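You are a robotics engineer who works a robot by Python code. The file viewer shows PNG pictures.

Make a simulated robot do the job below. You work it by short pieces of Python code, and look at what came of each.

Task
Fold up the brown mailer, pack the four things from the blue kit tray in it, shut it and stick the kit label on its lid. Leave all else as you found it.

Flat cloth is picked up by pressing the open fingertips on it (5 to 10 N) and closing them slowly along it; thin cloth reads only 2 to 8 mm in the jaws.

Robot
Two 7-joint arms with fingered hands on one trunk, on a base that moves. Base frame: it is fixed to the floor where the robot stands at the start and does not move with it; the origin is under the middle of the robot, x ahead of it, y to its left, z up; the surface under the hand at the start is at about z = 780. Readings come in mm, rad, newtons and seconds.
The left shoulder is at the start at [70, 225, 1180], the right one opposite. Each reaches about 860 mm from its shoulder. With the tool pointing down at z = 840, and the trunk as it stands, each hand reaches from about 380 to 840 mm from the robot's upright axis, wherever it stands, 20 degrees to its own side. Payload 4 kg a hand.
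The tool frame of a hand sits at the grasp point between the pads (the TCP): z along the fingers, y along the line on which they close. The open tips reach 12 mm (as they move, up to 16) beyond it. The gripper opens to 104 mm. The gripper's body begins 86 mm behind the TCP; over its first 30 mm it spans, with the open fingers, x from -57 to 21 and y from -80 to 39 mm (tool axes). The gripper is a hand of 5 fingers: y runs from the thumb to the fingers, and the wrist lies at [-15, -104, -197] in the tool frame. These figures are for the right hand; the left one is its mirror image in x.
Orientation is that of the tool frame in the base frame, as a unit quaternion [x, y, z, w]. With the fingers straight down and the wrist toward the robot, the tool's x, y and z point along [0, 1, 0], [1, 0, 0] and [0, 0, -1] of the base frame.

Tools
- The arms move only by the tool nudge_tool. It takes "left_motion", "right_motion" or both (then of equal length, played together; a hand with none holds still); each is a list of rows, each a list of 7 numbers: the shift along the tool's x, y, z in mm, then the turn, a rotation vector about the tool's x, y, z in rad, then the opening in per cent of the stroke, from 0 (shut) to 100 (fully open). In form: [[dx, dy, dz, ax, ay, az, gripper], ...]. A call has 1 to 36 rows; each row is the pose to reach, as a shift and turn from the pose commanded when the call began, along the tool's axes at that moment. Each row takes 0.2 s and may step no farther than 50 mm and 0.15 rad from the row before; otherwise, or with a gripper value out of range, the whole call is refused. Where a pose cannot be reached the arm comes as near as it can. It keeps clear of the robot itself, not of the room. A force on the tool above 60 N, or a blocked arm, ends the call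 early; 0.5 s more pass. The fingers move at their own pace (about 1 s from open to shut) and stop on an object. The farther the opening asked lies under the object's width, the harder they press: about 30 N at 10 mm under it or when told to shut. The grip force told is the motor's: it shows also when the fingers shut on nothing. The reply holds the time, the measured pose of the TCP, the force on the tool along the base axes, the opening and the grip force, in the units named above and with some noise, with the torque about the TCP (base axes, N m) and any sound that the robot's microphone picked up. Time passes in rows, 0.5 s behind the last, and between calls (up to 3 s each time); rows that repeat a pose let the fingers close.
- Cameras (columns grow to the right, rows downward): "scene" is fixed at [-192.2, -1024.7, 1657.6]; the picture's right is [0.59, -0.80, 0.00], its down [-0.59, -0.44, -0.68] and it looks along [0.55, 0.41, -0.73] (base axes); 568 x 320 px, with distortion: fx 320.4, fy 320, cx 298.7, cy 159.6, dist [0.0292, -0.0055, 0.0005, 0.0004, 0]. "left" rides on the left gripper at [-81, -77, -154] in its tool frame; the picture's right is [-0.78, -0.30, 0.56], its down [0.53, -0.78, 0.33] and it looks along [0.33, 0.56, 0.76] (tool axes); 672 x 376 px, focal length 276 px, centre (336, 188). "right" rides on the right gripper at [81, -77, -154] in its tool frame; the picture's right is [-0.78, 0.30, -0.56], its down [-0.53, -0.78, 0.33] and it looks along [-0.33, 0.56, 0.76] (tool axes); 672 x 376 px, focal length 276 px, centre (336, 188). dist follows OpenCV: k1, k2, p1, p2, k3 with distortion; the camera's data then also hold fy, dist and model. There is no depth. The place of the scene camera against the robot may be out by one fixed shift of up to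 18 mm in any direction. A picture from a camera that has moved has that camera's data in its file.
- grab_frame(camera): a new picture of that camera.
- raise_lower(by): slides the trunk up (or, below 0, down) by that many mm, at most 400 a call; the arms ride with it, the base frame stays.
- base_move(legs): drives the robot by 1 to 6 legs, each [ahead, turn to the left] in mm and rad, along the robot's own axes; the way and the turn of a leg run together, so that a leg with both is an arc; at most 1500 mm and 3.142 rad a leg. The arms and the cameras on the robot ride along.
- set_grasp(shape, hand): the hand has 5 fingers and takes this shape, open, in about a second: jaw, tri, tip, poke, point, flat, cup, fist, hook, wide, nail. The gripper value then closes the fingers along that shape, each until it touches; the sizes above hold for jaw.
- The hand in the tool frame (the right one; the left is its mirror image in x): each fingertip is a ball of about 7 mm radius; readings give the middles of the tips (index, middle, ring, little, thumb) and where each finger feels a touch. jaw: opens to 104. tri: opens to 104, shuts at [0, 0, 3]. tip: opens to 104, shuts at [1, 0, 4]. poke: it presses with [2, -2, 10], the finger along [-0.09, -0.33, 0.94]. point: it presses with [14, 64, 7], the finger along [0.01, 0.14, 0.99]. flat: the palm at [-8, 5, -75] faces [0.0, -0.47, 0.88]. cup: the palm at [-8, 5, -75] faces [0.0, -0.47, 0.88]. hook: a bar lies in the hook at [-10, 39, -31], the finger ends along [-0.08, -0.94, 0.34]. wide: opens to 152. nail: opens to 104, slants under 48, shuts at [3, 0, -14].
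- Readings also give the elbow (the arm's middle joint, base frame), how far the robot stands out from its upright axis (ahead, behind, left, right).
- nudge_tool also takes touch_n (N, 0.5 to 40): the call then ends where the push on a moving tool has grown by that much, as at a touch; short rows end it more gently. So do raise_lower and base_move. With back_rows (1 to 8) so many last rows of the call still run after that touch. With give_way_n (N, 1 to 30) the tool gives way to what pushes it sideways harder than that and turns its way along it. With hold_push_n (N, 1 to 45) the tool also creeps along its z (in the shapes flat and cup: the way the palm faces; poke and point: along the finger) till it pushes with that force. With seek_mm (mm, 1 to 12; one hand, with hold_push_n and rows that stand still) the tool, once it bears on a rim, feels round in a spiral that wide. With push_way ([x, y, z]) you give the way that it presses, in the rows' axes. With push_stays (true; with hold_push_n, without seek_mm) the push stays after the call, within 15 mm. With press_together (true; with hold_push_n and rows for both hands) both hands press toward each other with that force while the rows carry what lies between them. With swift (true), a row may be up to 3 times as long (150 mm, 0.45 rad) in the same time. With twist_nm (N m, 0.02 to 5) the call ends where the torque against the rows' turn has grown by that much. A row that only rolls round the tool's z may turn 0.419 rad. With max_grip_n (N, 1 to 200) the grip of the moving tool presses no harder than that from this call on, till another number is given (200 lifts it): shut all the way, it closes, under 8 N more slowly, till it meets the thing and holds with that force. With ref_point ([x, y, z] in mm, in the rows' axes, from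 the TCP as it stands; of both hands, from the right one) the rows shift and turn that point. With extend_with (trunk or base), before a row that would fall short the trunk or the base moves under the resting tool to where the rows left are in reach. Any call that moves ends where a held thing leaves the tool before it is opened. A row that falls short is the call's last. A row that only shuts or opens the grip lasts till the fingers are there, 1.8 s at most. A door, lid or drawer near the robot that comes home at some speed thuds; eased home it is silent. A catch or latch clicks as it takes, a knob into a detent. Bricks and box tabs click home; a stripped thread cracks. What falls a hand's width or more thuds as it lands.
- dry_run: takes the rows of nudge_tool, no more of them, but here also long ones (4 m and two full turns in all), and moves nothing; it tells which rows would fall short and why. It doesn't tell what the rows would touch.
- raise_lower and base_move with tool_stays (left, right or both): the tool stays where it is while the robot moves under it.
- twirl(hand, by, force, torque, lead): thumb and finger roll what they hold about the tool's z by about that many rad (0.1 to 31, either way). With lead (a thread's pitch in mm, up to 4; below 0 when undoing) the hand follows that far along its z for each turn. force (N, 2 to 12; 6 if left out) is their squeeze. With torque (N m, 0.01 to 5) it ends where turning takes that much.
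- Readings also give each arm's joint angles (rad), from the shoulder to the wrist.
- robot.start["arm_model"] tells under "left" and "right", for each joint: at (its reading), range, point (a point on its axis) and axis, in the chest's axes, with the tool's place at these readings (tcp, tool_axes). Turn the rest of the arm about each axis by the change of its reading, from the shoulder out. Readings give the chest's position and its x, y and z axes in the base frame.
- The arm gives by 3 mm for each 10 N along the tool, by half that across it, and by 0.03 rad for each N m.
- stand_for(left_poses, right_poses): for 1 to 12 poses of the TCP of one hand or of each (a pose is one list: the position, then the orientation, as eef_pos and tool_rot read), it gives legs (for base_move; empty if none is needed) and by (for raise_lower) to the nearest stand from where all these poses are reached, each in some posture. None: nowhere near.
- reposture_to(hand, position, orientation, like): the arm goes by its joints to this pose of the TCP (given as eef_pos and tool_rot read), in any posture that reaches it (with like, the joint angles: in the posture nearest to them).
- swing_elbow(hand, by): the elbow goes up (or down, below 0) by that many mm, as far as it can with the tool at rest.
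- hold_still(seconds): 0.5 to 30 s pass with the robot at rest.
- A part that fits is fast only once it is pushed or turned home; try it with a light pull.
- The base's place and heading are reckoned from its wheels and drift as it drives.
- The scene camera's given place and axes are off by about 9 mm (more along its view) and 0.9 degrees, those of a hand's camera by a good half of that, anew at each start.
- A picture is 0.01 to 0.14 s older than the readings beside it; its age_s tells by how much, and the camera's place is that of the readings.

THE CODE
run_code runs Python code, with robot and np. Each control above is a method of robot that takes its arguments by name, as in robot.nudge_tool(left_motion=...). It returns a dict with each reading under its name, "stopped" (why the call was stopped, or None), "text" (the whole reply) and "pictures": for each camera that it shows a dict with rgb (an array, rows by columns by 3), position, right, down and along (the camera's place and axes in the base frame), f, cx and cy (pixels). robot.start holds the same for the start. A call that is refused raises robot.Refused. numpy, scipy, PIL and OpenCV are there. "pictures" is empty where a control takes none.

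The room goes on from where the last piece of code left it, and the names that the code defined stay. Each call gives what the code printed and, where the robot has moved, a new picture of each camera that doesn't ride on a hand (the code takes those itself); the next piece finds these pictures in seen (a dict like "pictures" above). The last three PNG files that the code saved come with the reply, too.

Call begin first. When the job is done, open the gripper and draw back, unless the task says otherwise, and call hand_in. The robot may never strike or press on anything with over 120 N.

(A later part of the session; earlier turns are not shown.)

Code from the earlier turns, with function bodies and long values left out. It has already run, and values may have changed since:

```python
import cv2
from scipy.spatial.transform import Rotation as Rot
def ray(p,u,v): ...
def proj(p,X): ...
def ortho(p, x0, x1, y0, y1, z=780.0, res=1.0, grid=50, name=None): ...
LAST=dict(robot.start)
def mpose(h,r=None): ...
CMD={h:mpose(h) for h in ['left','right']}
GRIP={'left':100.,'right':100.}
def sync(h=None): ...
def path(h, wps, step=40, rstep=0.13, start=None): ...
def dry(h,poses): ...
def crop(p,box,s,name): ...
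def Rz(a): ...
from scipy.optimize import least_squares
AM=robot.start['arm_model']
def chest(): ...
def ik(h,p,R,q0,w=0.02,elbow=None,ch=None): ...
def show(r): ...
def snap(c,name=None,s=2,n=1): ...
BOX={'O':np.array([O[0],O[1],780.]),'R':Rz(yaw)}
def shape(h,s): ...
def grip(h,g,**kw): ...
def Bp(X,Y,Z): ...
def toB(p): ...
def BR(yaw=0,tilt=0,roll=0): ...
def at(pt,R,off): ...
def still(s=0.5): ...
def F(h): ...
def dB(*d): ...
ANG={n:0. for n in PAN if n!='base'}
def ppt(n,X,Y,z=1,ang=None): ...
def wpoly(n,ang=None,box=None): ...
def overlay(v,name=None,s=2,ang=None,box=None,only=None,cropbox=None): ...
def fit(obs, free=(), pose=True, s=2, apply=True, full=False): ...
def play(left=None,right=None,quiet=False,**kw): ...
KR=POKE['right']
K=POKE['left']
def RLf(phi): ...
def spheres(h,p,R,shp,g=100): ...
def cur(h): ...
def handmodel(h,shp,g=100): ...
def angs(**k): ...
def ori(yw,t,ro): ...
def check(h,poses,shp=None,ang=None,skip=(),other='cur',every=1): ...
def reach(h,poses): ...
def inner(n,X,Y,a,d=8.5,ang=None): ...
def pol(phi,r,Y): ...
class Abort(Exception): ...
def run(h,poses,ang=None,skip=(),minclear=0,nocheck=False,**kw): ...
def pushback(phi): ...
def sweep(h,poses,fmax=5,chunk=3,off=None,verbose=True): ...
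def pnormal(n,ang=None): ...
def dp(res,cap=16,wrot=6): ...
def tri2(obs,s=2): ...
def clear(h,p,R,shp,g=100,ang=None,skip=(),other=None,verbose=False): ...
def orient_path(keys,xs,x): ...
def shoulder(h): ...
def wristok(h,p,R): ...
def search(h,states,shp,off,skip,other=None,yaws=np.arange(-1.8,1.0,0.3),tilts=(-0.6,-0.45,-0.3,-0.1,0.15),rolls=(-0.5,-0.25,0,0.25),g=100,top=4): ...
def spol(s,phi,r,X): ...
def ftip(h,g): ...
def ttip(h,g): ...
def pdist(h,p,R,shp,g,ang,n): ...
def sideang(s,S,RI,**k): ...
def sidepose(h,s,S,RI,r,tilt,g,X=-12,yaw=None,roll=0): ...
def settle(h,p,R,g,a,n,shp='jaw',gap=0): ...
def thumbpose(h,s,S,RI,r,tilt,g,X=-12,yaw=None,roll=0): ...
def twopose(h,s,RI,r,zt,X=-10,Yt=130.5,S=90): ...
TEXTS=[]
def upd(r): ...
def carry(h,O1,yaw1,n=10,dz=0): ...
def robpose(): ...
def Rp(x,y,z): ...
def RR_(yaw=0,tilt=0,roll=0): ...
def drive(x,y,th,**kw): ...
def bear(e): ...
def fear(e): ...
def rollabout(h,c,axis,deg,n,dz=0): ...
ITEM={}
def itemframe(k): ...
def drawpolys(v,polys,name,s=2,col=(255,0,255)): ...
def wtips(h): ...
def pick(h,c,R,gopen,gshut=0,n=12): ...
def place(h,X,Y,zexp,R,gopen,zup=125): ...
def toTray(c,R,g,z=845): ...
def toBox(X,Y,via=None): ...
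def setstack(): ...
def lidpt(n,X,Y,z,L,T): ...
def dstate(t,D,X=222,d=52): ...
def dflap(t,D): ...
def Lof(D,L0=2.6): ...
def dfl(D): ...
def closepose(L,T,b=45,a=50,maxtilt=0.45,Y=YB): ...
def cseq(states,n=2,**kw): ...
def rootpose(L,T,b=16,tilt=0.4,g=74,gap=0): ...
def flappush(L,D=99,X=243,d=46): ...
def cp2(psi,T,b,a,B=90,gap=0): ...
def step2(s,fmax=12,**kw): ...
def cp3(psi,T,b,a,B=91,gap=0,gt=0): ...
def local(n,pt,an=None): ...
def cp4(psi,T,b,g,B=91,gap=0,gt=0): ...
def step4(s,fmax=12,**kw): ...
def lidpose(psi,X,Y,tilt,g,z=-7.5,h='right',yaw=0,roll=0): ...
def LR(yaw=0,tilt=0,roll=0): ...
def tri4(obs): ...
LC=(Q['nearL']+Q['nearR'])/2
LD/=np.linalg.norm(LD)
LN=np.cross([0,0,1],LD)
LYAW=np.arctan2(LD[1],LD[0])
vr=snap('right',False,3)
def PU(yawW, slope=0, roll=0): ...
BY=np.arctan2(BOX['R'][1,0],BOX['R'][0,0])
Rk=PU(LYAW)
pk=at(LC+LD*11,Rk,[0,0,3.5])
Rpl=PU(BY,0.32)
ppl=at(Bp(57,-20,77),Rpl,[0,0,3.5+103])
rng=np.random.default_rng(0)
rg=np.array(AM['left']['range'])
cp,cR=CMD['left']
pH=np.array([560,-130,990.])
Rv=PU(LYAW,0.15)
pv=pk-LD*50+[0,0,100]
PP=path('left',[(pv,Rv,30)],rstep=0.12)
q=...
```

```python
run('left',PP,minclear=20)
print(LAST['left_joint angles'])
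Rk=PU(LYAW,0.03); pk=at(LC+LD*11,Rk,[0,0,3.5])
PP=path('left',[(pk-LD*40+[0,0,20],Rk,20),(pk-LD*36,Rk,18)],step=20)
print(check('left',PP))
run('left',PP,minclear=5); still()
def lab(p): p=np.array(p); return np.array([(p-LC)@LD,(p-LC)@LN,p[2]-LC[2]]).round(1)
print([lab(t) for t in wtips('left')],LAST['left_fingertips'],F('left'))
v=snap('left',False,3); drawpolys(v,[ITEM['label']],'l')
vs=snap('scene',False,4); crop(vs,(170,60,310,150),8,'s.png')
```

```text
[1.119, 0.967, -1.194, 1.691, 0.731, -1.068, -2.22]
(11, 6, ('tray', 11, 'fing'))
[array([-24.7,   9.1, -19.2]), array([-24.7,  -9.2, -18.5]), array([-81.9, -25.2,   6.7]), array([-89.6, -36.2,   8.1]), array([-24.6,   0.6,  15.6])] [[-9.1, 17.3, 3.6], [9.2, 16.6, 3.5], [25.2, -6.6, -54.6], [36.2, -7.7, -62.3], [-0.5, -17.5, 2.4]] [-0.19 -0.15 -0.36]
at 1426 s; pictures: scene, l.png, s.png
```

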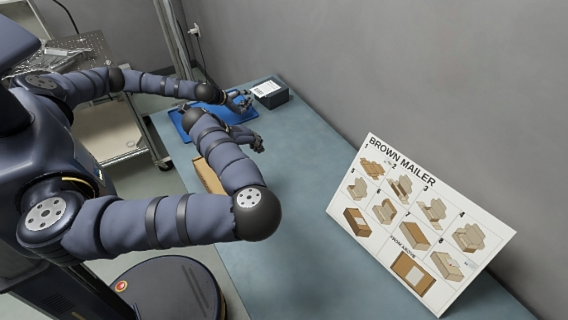

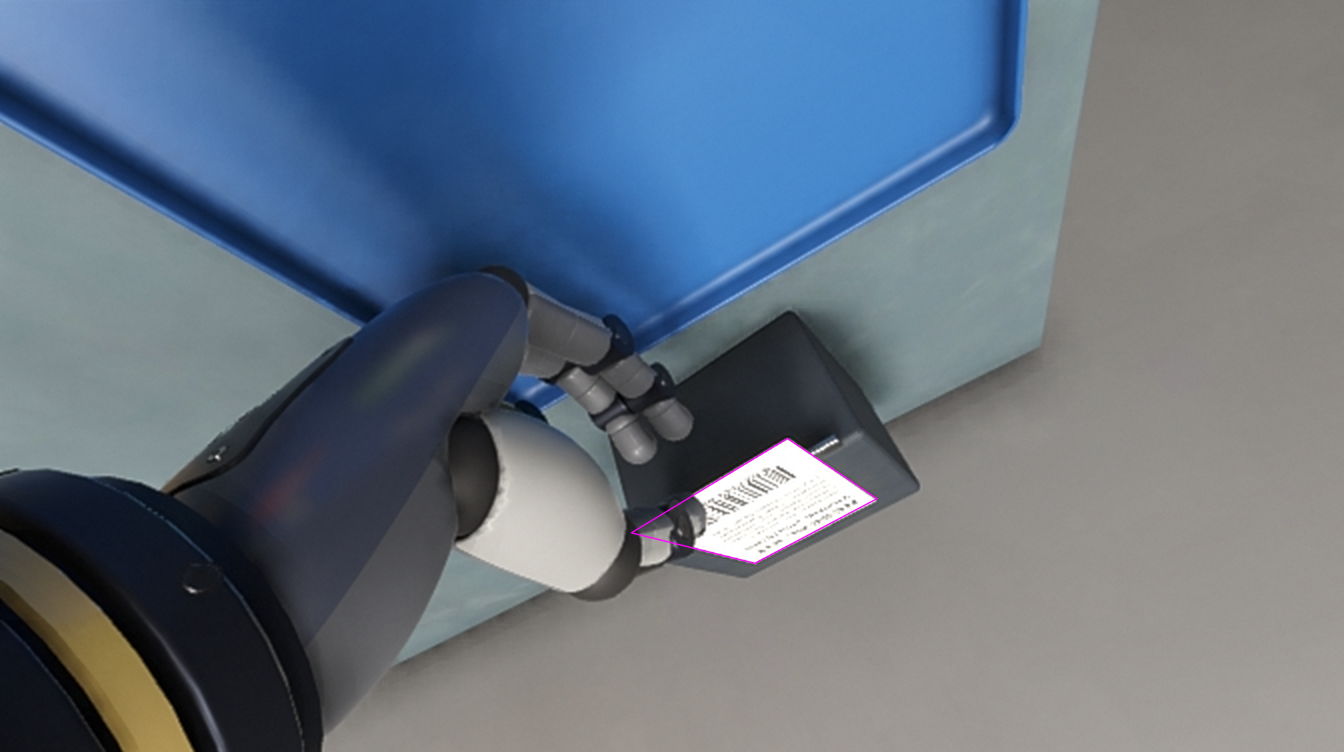

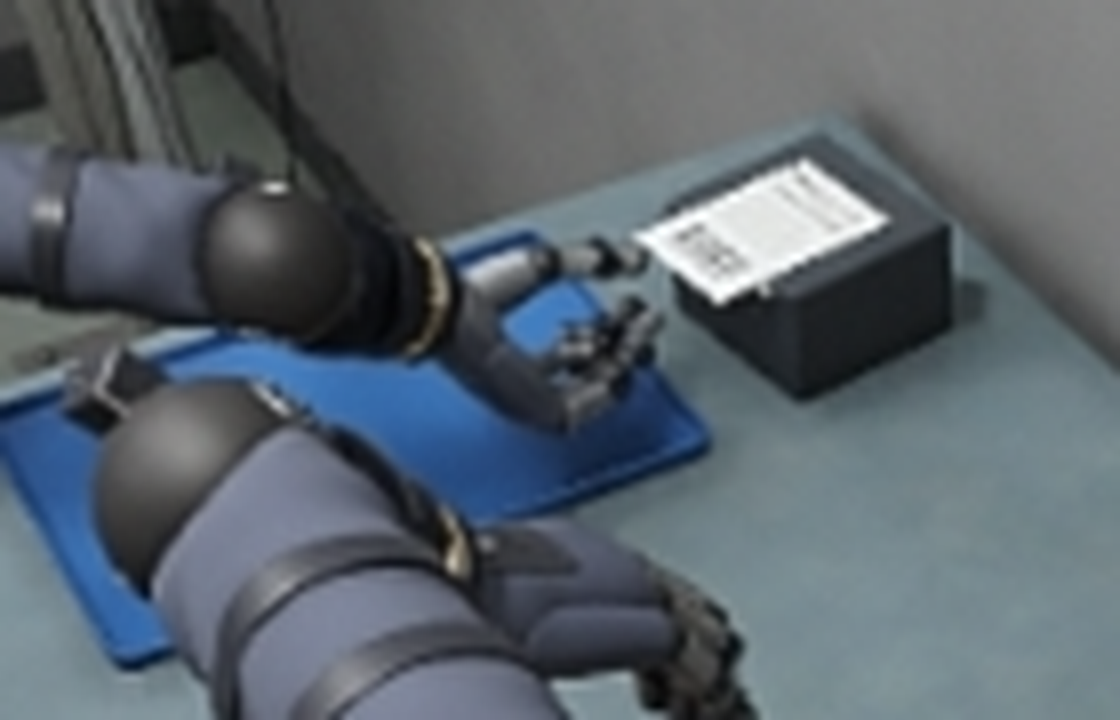

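```python
pk=at(LC+LD*12+[0,0,1.3],Rk,[0,0,3.5])
r=play(left=path('left',[(pk,Rk,18)],step=5),touch_n=2); still()
print([lab(t) for t in wtips('left')],F('left'),LAST.get('left_touch'))
if not r['bad']:
    r=play(left=[(pk,Rk,0)]*8,max_grip_n=7); 
    print([lab(t) for t in wtips('left')],F('left'),LAST.get('left_touch'),LAST['left_opening'],LAST['left_gripper_force'],LAST['left_torque'])
v=snap('left',False,3); drawpolys(v,[ITEM['label']],'l')
```

```text
[array([ 12.5,   9.4, -16.4]), array([ 12.4,  -8.9, -15.7]), array([-44.9, -24.9,   9.5]), array([-52.6, -35.8,  10.9]), array([12.5,  0.8, 18.4])] [-0.06 -0.14 -0.12] None
[array([12.9,  7.9, -3.2]), array([12.4, -8.7, -2.7]), array([-54.2, -24.4,   9.8]), array([-60. , -35.4,  10.4]), array([13.1, -0.5,  9.2])] [-0.14 -0.17 -0.04] [[-7.7, -0.7, 4.2], [8.7, -1.0, 2.9], None, None, [0.8, -1.9, 3.5]] 0.0 6.8 [0.0, -0.04, -0.02]
at 1431 s; pictures: scene, l.png
```

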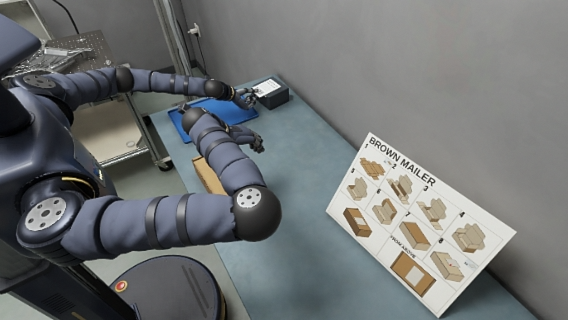

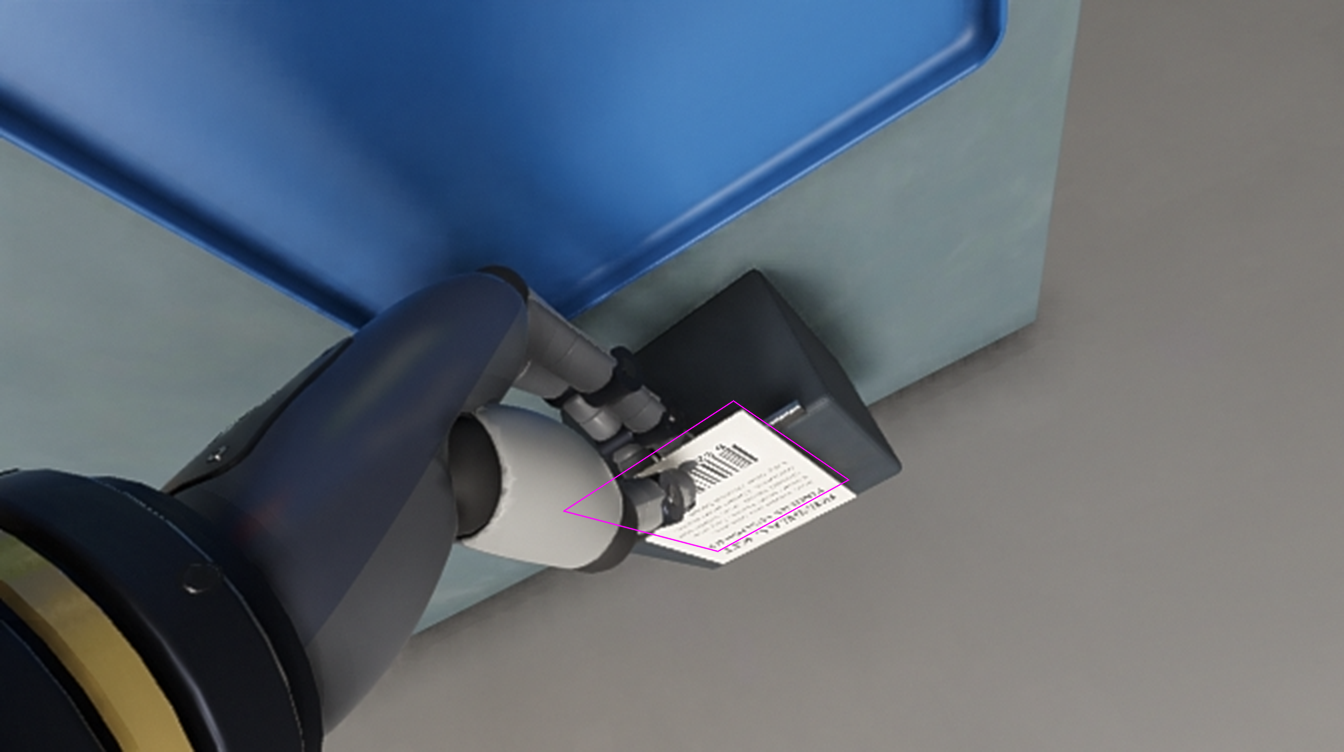

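```python
r=play(left=path('left',[(pk+[0,0,12]-LD*3,Rk,0)],step=2),touch_n=4); print(F('left'),LAST.get('left_touch'))
if not r['bad']:
    r=play(left=path('left',[(pk+[0,0,70]-LD*30,Rk,0)],step=8)); still()
print(F('left'),LAST.get('left_touch'),LAST['left_fingertips'])
v=snap('left','l',2,3); vL=v
crop(v,(280,160,480,320),6,'c.png')
vs=snap('scene',False,4); crop(vs,(170,50,310,140),8,'s.png')
```

```text
[-0.33 -0.55  0.7 ] [[-8.1, -0.6, 4.0], [9.2, -1.6, 2.1], None, None, [-0.7, -1.9, 3.6]]
[-0.12  0.16  0.12] [[-8.6, -2.5, 4.0], [9.7, -1.1, 3.3], None, None, [-0.1, -2.1, 3.6]] [[-8.8, 2.8, 4.4], [9.1, 3.6, 3.1], [24.3, -4.3, -65.1], [36.6, -5.4, -71.5], [0.9, -8.3, 3.4]]
at 1436 s; pictures: scene, l.png, c.png, s.png
```

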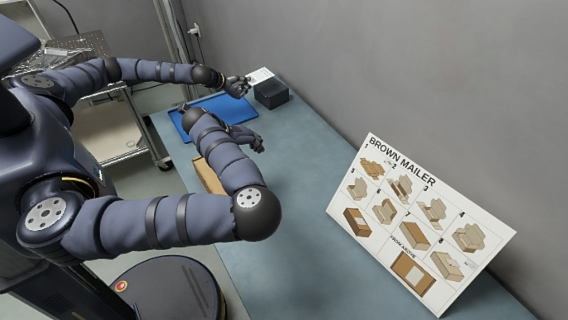

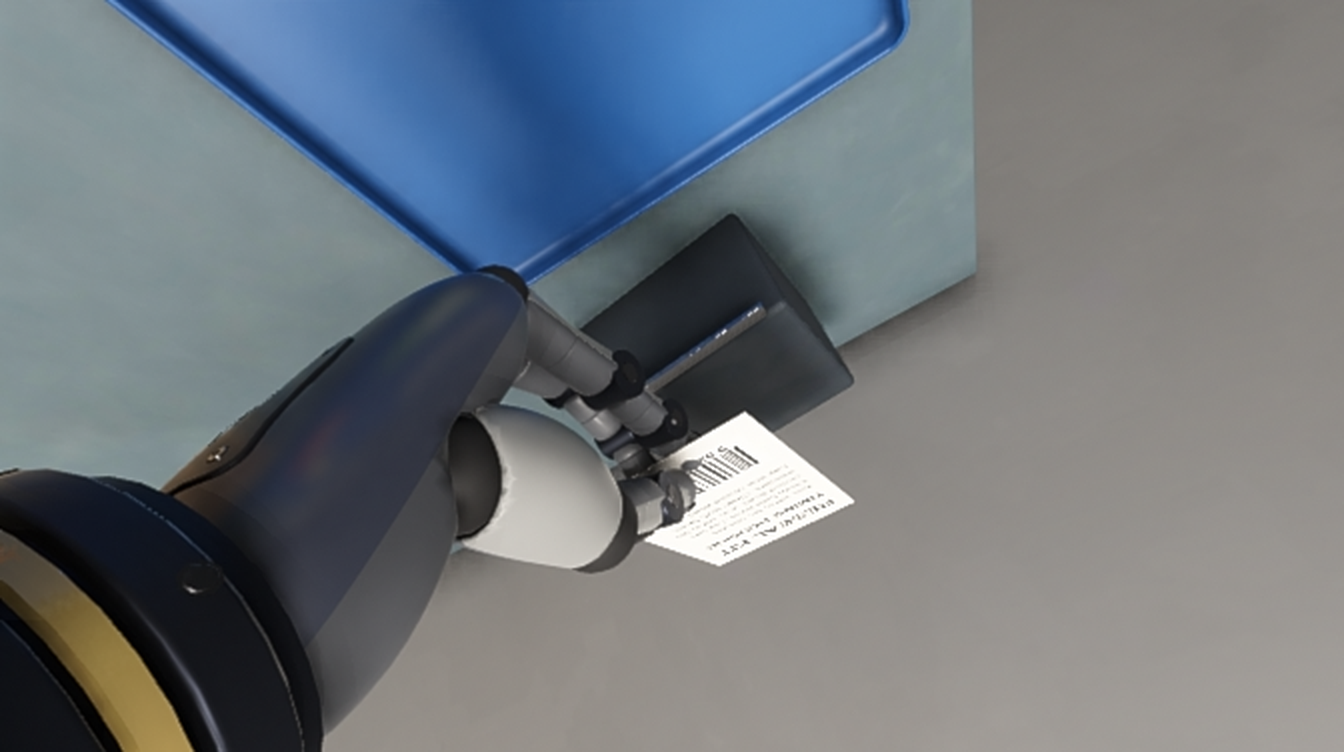

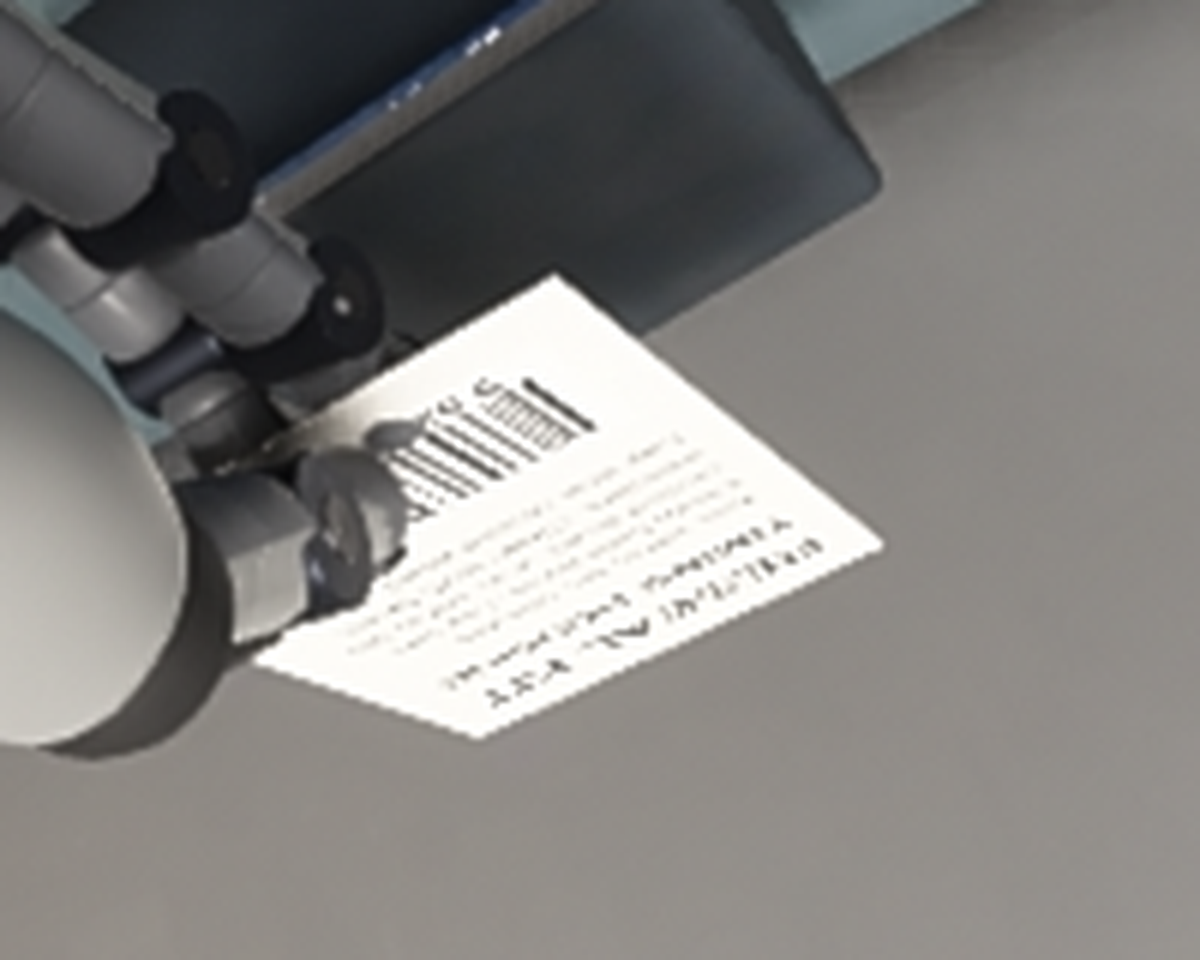

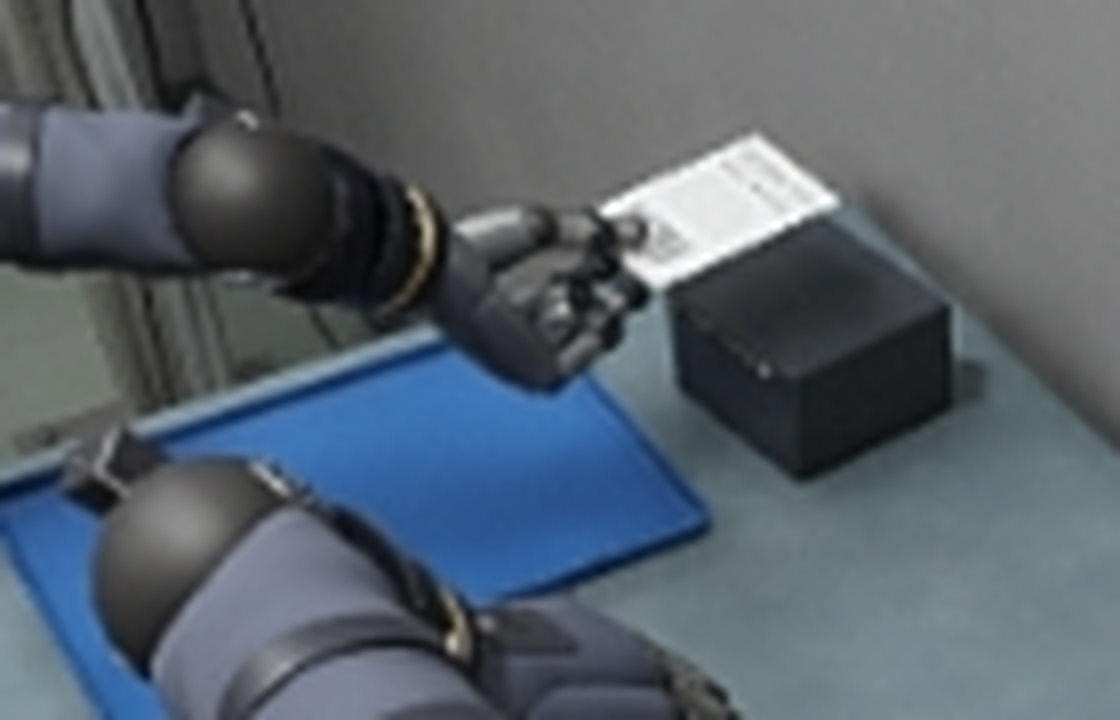

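```python
LW,LL=76.0,113.6
def labpts(x):
    R=Rot.from_rotvec(x[3:]).as_matrix()
    return np.array([[-LW/2,0,LL],[LW/2,0,LL],[LW/2,0,0],[-LW/2,0,0]])@R.T+x[:3]   # farL farR nearR nearL in the left tool frame
def fitlab(obs,x0=np.array([0,-2,-8.5,0,0,0.])):
    # obs: (view,(p,R) of left hand, corner or (c0,c1), u, v) in 1x pixels
    def f(x):
        r=[]
        for v,(p,R),c,u,w in obs:
            W=labpts(x)@R.T+p
            if np.isscalar(c): r+=list(proj(v,W[c])[0]-[u,w])
            else:
                nn=np.cross(W[c[0]]-v['position'],W[c[1]]-v['position']); nn/=np.linalg.norm(nn); r.append(v['f']*nn@ray(v,u,w))
        W=labpts(x); n=Rot.from_rotvec(x[3:]).as_matrix()[:,1]
        return np.r_[r,((np.array([0,-2,3.5])-W[0])@n)*1.0]
    so=least_squares(f,x0); print(so.x.round(3),so.fun.round(1)); return so.x
c6=lambda u,w:(280+(u+.5)/6-.5,160+(w+.5)/6-.5)
mp=mpose('left')
XL=fitlab([(vL,mp,3,*c6(556,272)),(vL,mp,0,*c6(885,545)),(vL,mp,1,*c6(480,740)),(vL,mp,(1,2),*c6(254,660)),(vL,mp,(2,3),*c6(230,468))])
print(labpts(XL))
c0,Rc0=chest(); print(c0,toB(c0))
Rpl=PU(BY,0.36); ppl=at(Bp(57,-20,77),Rpl,labpts(XL)[:2].mean(0))
qL=np.array(LAST['left_joint angles']); qR=np.array(LAST['right_joint angles']); print(qL,qR)
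for back,right,up in [(100,0,0),(130,60,0),(160,60,0),(130,120,0),(160,120,0),(130,60,60),(130,120,60)]:
    ch=(c0+dB(-back,-right,up),Rc0)
    q,e,er,pts=ik('left',ppl,Rpl,qL,ch=ch)
    R2=BR(1.0,-0.2); p2=at(Bp(52,-20,86),R2,[2,0,4])
    q2,e2,er2,pts2=ik('right',p2,R2,qR,ch=ch)
    print(back,right,up,q.round(2).tolist(),round(e,1),toB(pts[3]).round(),'|',q2.round(2).tolist(),round(e2,1))
```

```text
[-1.25 -0.56 -9.02  0.08  0.03  0.02] [ 0.3  0.4  0.3 -0.3 -0.1 -0.   0.7  0.5 -0.4]
[[-35.44 -10.58 105.34]
 [ 40.5   -8.79 102.95]
 [ 36.72   0.34 -10.22]
 [-39.22  -1.45  -7.83]]
[-192.1 -276.4 1166.5] [-428.07  -10.42  386.5 ]
[ 1.04  0.93 -1.21  1.61  0.53 -0.91 -2.12] [ 1.7   0.64 -1.67  2.21  1.   -1.39  1.46]
100 0 0 [0.99, 0.23, -1.4, 1.99, 0.47, -1.81, -1.63] 0.0 [-186.  272.  209.] | [1.38, 0.59, -1.69, 1.62, 1.32, -0.51, 0.11] 0.0
130 60 0 [1.01, 0.42, -1.37, 2.04, 0.52, -1.69, -1.71] 0.0 [-226.  273.  225.] | [1.34, 0.39, -1.61, 1.41, 1.33, -0.57, 0.07] 0.0
160 60 0 [1.04, 0.41, -1.36, 1.94, 0.55, -1.63, -1.76] 0.0 [-250.  270.  233.] | [1.28, 0.33, -1.48, 1.26, 1.41, -0.64, -0.13] 0.0
130 120 0 [1.0, 0.61, -1.35, 2.14, 0.55, -1.61, -1.76] 0.0 [-252.  270.  238.] | [1.36, 0.23, -1.65, 1.3, 1.28, -0.56, 0.17] 0.0
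160 120 0 [1.03, 0.6, -1.34, 2.04, 0.58, -1.56, -1.81] 0.0 [-275.  266.  244.] | [1.3, 0.18, -1.52, 1.14, 1.36, -0.62, -0.05] 0.0
130 60 60 [0.89, 0.42, -1.41, 1.95, 0.39, -1.58, -1.73] 0.0 [-248.  273.  254.] | [1.27, 0.36, -1.68, 1.31, 1.33, -0.45, 0.02] 0.0
130 120 60 [0.87, 0.61, -1.38, 2.05, 0.41, -1.5, -1.77] 0.0 [-271.  268.  268.] | [1.29, 0.19, -1.72, 1.2, 1.28, -0.44, 0.13] 0.0
at 1436 s; pictures: none, as the robot has not moved
```

```python
import re
pos=[]
for t in TEXTS:
    for l in t.split('\n'):
        if l.startswith('robot x'):
            n=[float(a) for a in re.findall(r'-?\d+\.?\d*',l)][:3]
            if not pos or abs(n[0]-pos[-1][0])+abs(n[1]-pos[-1][1])>15: pos.append(n)
print(pos); print([l for l in TEXTS[-1].split('\n') if l.startswith(('stands','trunk'))])
vs=snap('scene',False,3)
ortho(vs,-800,500,-900,500,z=0,res=1.5,grid=100,name='o_s.png');
```

```text
[[-335.8, -431.6, -0.023], [-262.1, -249.3, -0.351], [-129.2, -297.5, -0.352], [-197.3, -274.2, -0.352], [-234.4, -259.9, -0.352], [-189.5, -277.6, -0.353]]
['trunk travel left (down, up): [-661.0, 279.0]', 'stands out: [722.0, 270.0, 553.0, 471.0]']
at 1436 s; pictures: o_s.png
```

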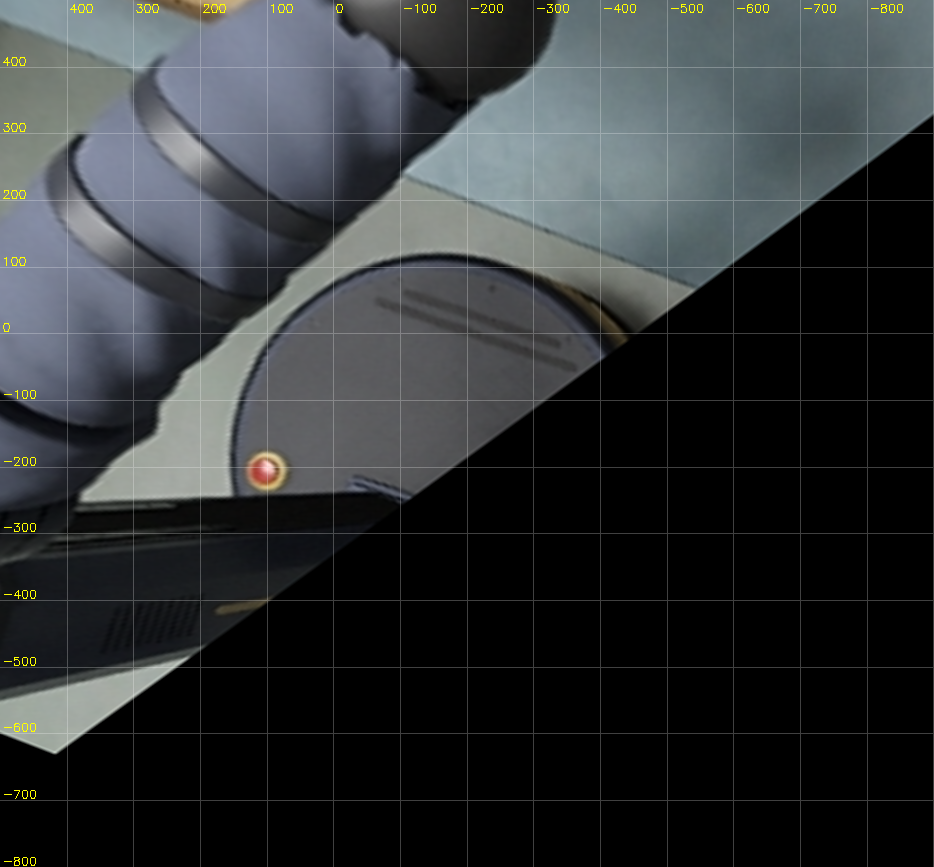

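```python
r=upd(robot.raise_lower(by=50)); show(r)
r=upd(robot.base_move(legs=[[-110,0]])); show(r); sync(); GRIP['left']=0
print(robpose(),LAST.get('left_touch'),LAST['left_fingertips'],GRIP,toB(CMD['right'][0]),toB(CMD['left'][0]))
shape('right','poke'); still(); sync('right'); GRIP['left']=0
print(K,KR)
v=snap('left',False,3); W=labpts(XL)@mpose('left')[1].T+mpose('left')[0]; drawpolys(v,[W],'l')
vr=snap('right',False,3); overlay(vr,'r',only=['L','Sl','Sr','F','base'])
```

```text
(array([-294.9, -236.2,    0. ]), -0.345) [[-8.2, -1.2, 4.5], [8.7, -1.2, 3.2], None, None, [0.3, -2.2, 3.1]] [[-8.8, 2.8, 4.4], [8.7, 4.2, 4.9], [24.3, -4.3, -65.1], [36.6, -5.4, -71.5], [0.9, -8.3, 3.4]] {'left': 0, 'right': np.float64(80.0)} [-71.9  -69.15 248.9 ] [166.89 338.16 196.  ]
[-2.  0.  4.] [2. 0. 4.]
at 1441 s; pictures: scene, l.png, r.png
```

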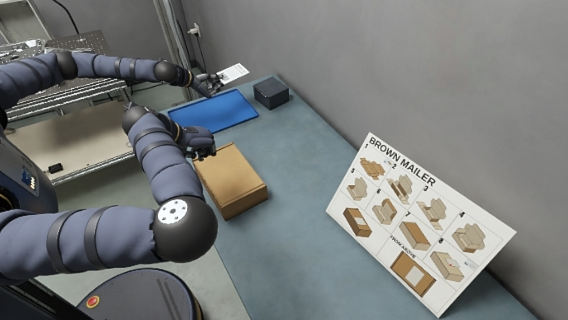

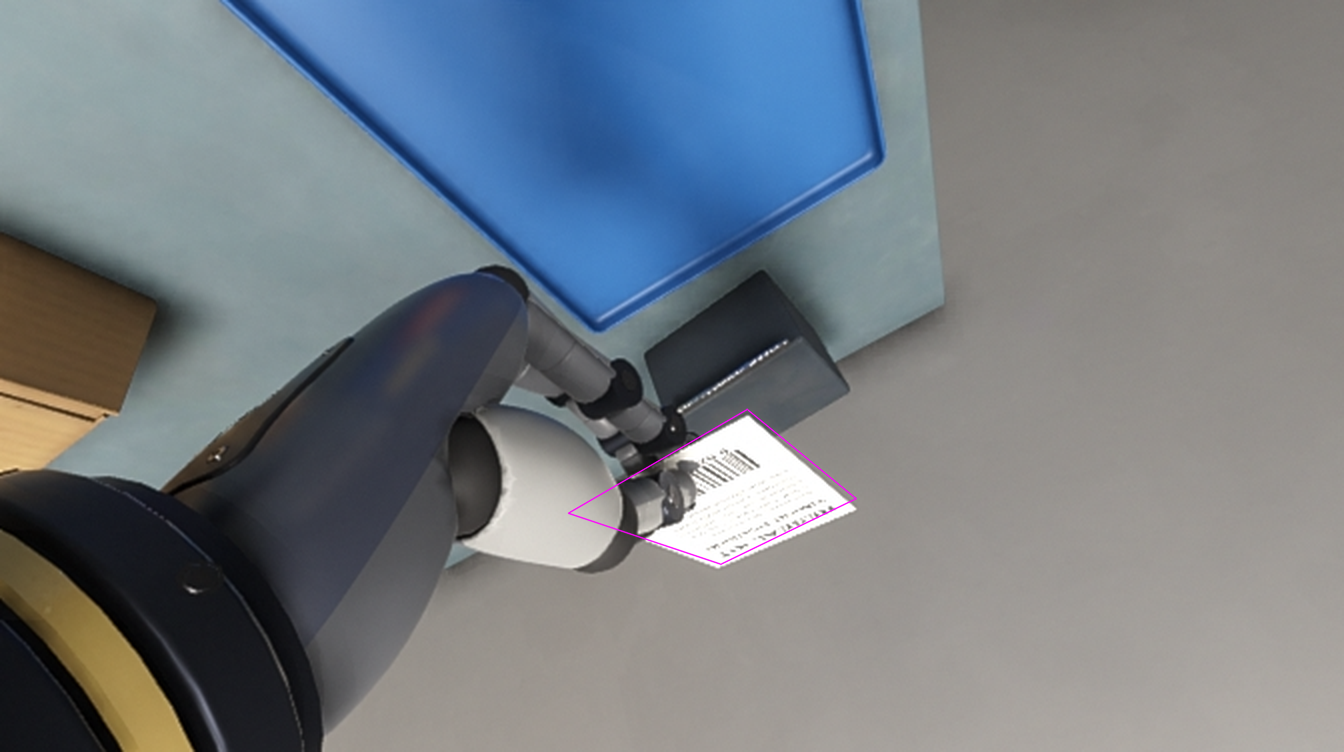

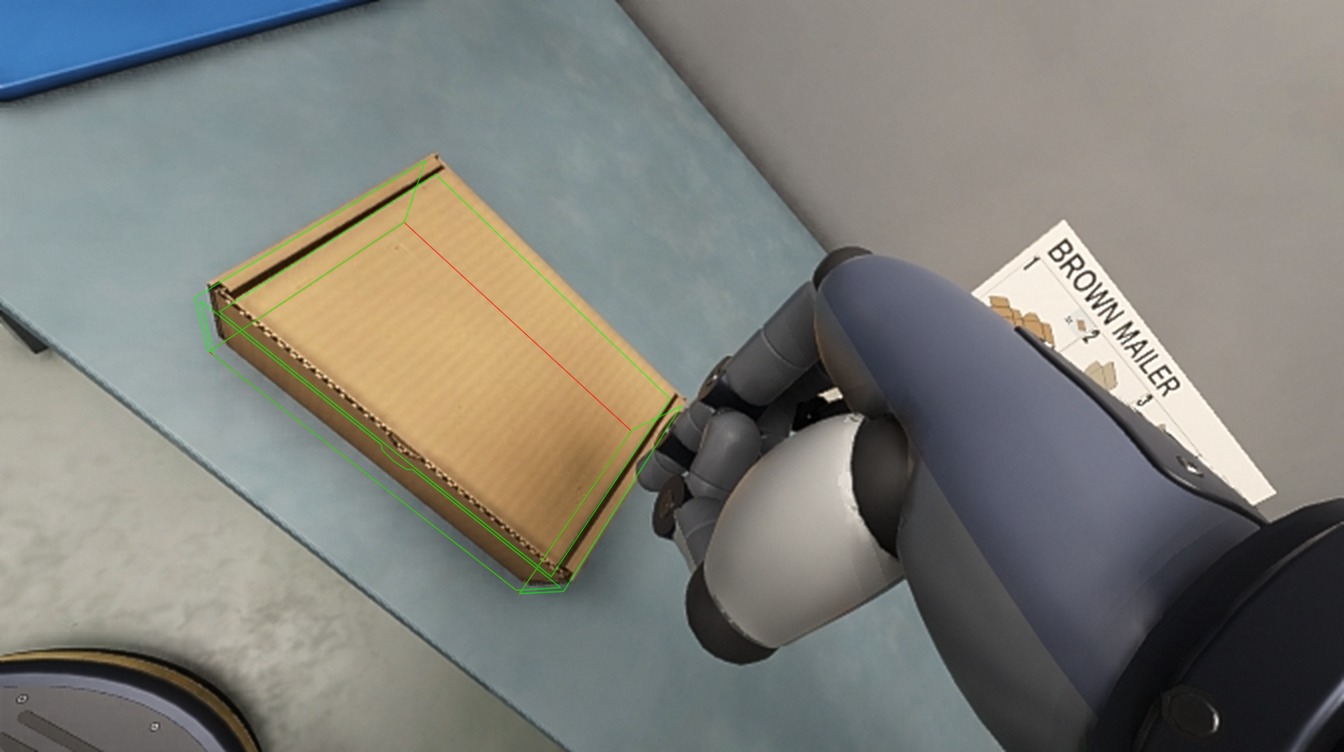

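```python
obs=[(vr,'Sl',77.5,195.5,437,154),(vr,'Sl',-77.5,195.5,209,286),(vr,'Sr',77.5,-195.5,686,400),(vr,'Sr',-77.5,-195.5,571,580),(vr,'base',-77.5,120.5,220,337),(vr,'base',-77.5,-120.5,524,582),
     (vr,'L',152.5,110,445,169),(vr,'L',152.5,-110,675,394)]
fit(obs); overlay(vr,'r',only=['L','Sl','Sr','F','base'])
BY=np.arctan2(BOX['R'][1,0],BOX['R'][0,0]); print(BOX['O'],ppt('L',152.5,0),ppt('L',303.5,0))
mp=mpose('left')
XL=fitlab([(v,mp,3,373.5,206.5),(v,mp,0,428,254.5),(v,mp,1,359,283.5),(v,mp,(1,2),323,270.5)],XL)
def labpose(cx,cy,slope,zfar=77.3,XL_=None):
    # label far edge on the lid so that, lying flat, its centre is at (cx,cy)
    x=XL if XL_ is None else XL_
    Rl=PU(BY,slope); R=Rl@Rot.from_rotvec(x[3:]).as_matrix().T
    return at(Bp(cx+LL/2,cy,zfar),R,labpts(x)[:2].mean(0)),R
for sl in (0.2,0.24,0.28):
    p,R=labpose(0,-20,sl); print(sl,toB(p),clear('left',p,R,'tri',0,verbose=True)[:3],clear('left',p,R,'tri',8,verbose=True)[:2],ik('left',p,R,qL)[0].round(2))
p,R=labpose(0,-20,0.26); oth=spheres('left',p,R,'tri',0)
res=search('right',[(Bp(50,-20,87),ANG),(Bp(50,-20,130),ANG)],'poke',KR,[('tip','*')],other=oth,yaws=np.arange(0.4,1.9,0.2),tilts=(-0.7,-0.5,-0.3,-0.1),rolls=(-0.4,-0.2,0,0.2,0.4),top=8)
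```

```text
d [ 7.52 -2.41 -1.04  0.    0.   -0.  ] yaw -21.0 {} res [-1.06  0.64  0.99 -0.8  -0.63  0.24 -1.25 -0.54  0.77  1.62  0.02  0.48  0.23 -0.24 -0.44 -0.7 ]
[ 220.24 -418.4   780.  ] [75.8   0.   75.98] [-75.18   0.    73.44]
[-0.83 -0.63 -9.31  0.11  0.04  0.06] [-0.   0.1  0.1 -0.2 -0.2  0.4 -0.4  0. ]
0.2 [-45.82 -20.51  96.46] [('F', -5, 'fing'), ('L', -4, 'fing'), ('T', -4, 'fing')] [('F', -7, 'fing'), ('T', -7, 'fing')] [ 0.85  0.23 -1.42  1.87  0.27 -1.65 -1.63]
0.24 [-44.97 -20.51 100.55] [('F', -1, 'fing'), ('L', 1, 'fing'), ('T', 1, 'fing')] [('F', -4, 'fing'), ('T', -2, 'fing')] [ 0.88  0.23 -1.41  1.87  0.34 -1.66 -1.63]
0.28 [-43.96 -20.51 104.6 ] [('F', 4, 'fing'), ('L', 7, 'fing'), ('T', 7, 'fing')] [('F', 1, 'fing'), ('T', 4, 'fing')] [ 0.91  0.23 -1.41  1.86  0.41 -1.67 -1.64]
(1.4, -0.5, 0.2) [21, 64]
(1.2, -0.5, 0.2) [21, 64]
(1.0, -0.5, 0.2) [21, 57]
(1.8, -0.5, 0) [21, 64]
(1.6, -0.5, 0) [21, 64]
(1.4, -0.5, 0) [21, 64]
(1.2, -0.5, 0) [21, 54]
(0.6, -0.5, 0.4) [20, 30]
at 1441 s; pictures: r.png
```

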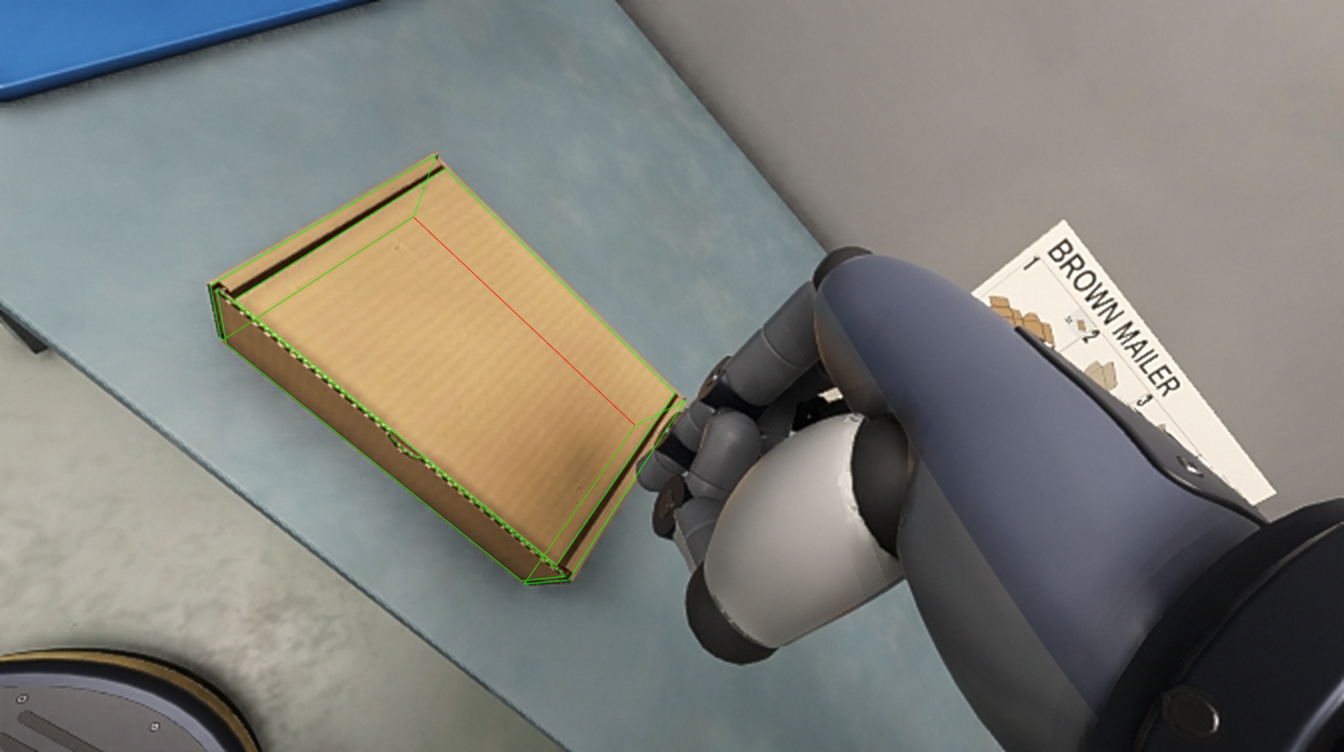

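```python
Hh=cv2.getPerspectiveTransform(np.float32([[497,915],[846,812],[857,1026],[534,1150]]),np.float32([[79,122],[79,-122],[-79,-122],[-79,122]]))
pl=cv2.perspectiveTransform(np.float32([[[659,901],[762,868],[776,1030],[679,1063]]]),Hh)[0]; print(pl,pl.mean(0))
R2=BR(1.2,-0.4,0.1); p2=at(Bp(55,-95,150),R2,KR)
PP=path('right',[(p2,R2,100)])
print(check('right',PP),ik('right',p2,R2,LAST['right_joint angles'])[0].round(2))
run('right',PP,minclear=20)
p,R=labpose(0,-20,0.30)
PP=path('left',[(p+[0,0,80],R,0),(p+[0,0,30],R,0)],step=25,rstep=0.08)
print(check('left',PP))
run('left',PP,minclear=15); still()
print(LAST.get('left_touch'),LAST['left_fingertips'],LAST['left_joint angles'],LAST['right_joint angles'])
mp=mpose('left'); W=labpts(XL)@mp[1].T+mp[0]; print([toB(w).round(1) for w in W])
LID=wpoly('L',ANG)
vl=snap('left',False,3); drawpolys(vl,[W,LID],'l')
vr=snap('right',False,3); drawpolys(vr,[W,LID],'r');
```

```text
[[ 57.39  19.19]
 [ 58.25 -55.4 ]
 [-58.9  -56.57]
 [-56.63  17.48]] [  0.03 -18.82]
(66, 8, ('L', 66, 'tip')) [ 0.88  0.62 -0.88  1.38  1.8  -0.95 -0.87]
(36, 18, ('F', 36, 'fing'))
[[-7.4, -2.4, 3.6], [8.2, -1.2, 3.4], None, None, [-0.2, -1.4, 2.9]] [[-8.8, 2.8, 4.4], [9.0, 3.6, 3.7], [24.3, -4.3, -65.1], [36.6, -5.4, -71.5], [0.9, -8.3, 3.4]] [1.068, 0.234, -1.45, 1.902, 0.579, -1.698, -1.559] [1.201, 0.735, -1.412, 1.388, 2.227, -0.702, -1.012]
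[array([ 58.3,  17.6, 107.4]), array([ 58.1, -58.4, 107.5]), array([-50.5, -58.1, 140.9]), array([-50.3,  17.9, 140.8])]
at 1448 s; pictures: scene, l.png, r.png
```

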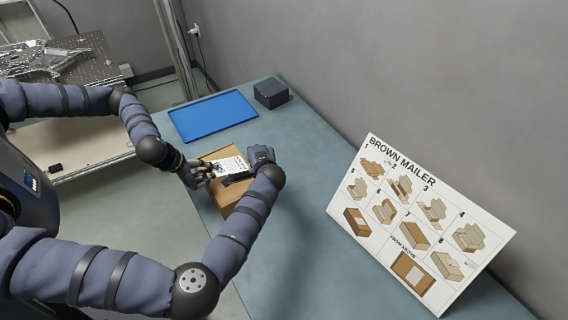

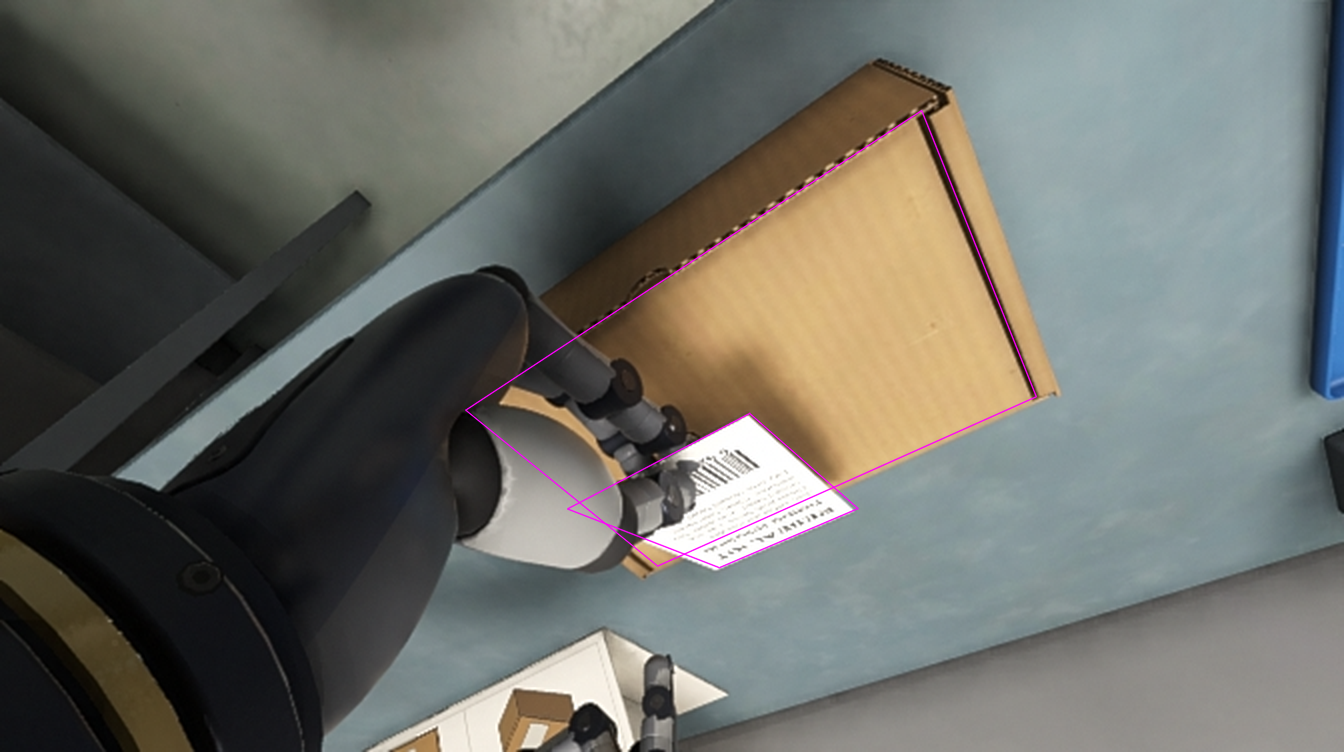

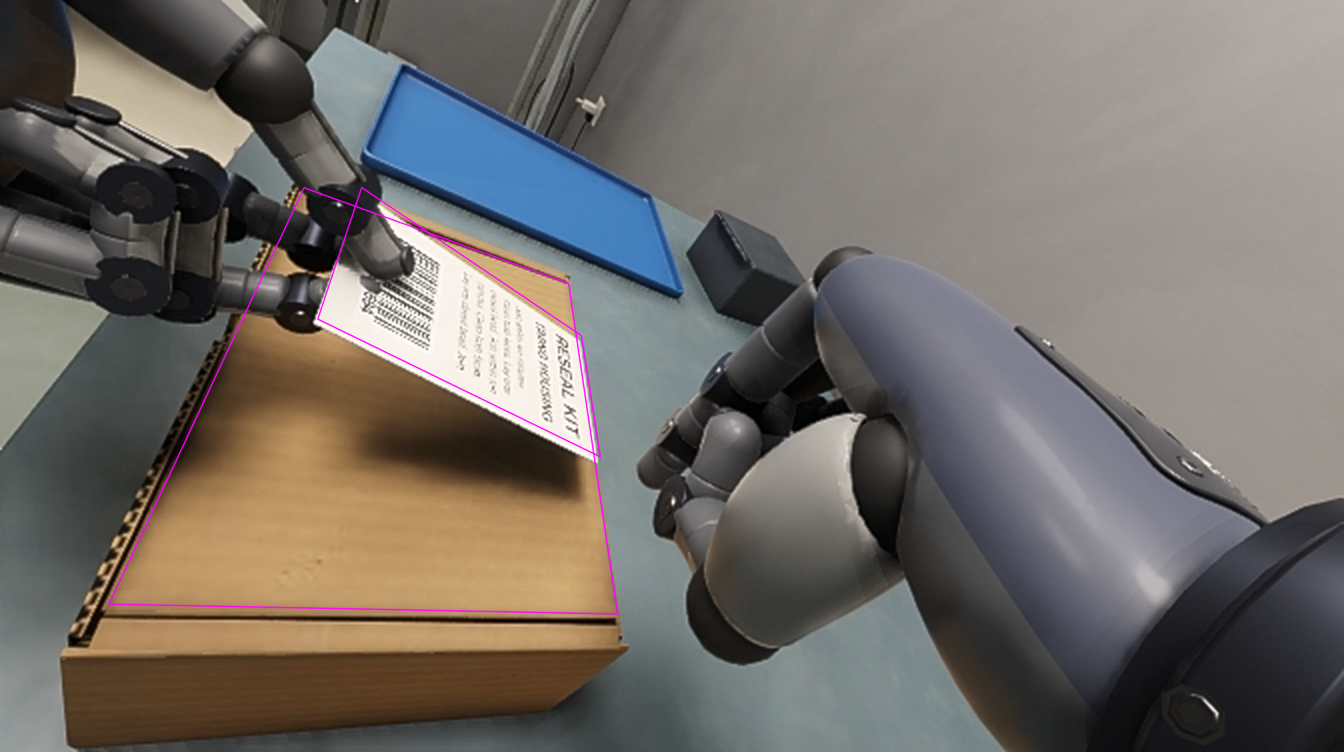

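```python
p,R=labpose(-0.7,-19,0.30)
r=play(left=path('left',[(p+[0,0,2.5],R,0)],step=4),touch_n=2.5); still()
print(F('left'),LAST.get('left_touch'))
mp=mpose('left'); W=labpts(XL)@mp[1].T+mp[0]; print([toB(w).round(1) for w in W])
vl=snap('left',False,3); drawpolys(vl,[W,LID],'l')
vr=snap('right',False,3); crop(vr,(40,70,340,300),4,'r.png')
```

```text
[0.15 0.03 0.38] [[-8.0, -1.9, 4.0], [8.4, -0.7, 3.3], None, None, [0.8, -1.7, 2.8]]
[array([55.8, 18.4, 80.9]), array([ 55.6, -57.6,  81. ]), array([-52.9, -57.2, 114.4]), array([-52.7,  18.8, 114.3])]
at 1450 s; pictures: scene, l.png, r.png
```

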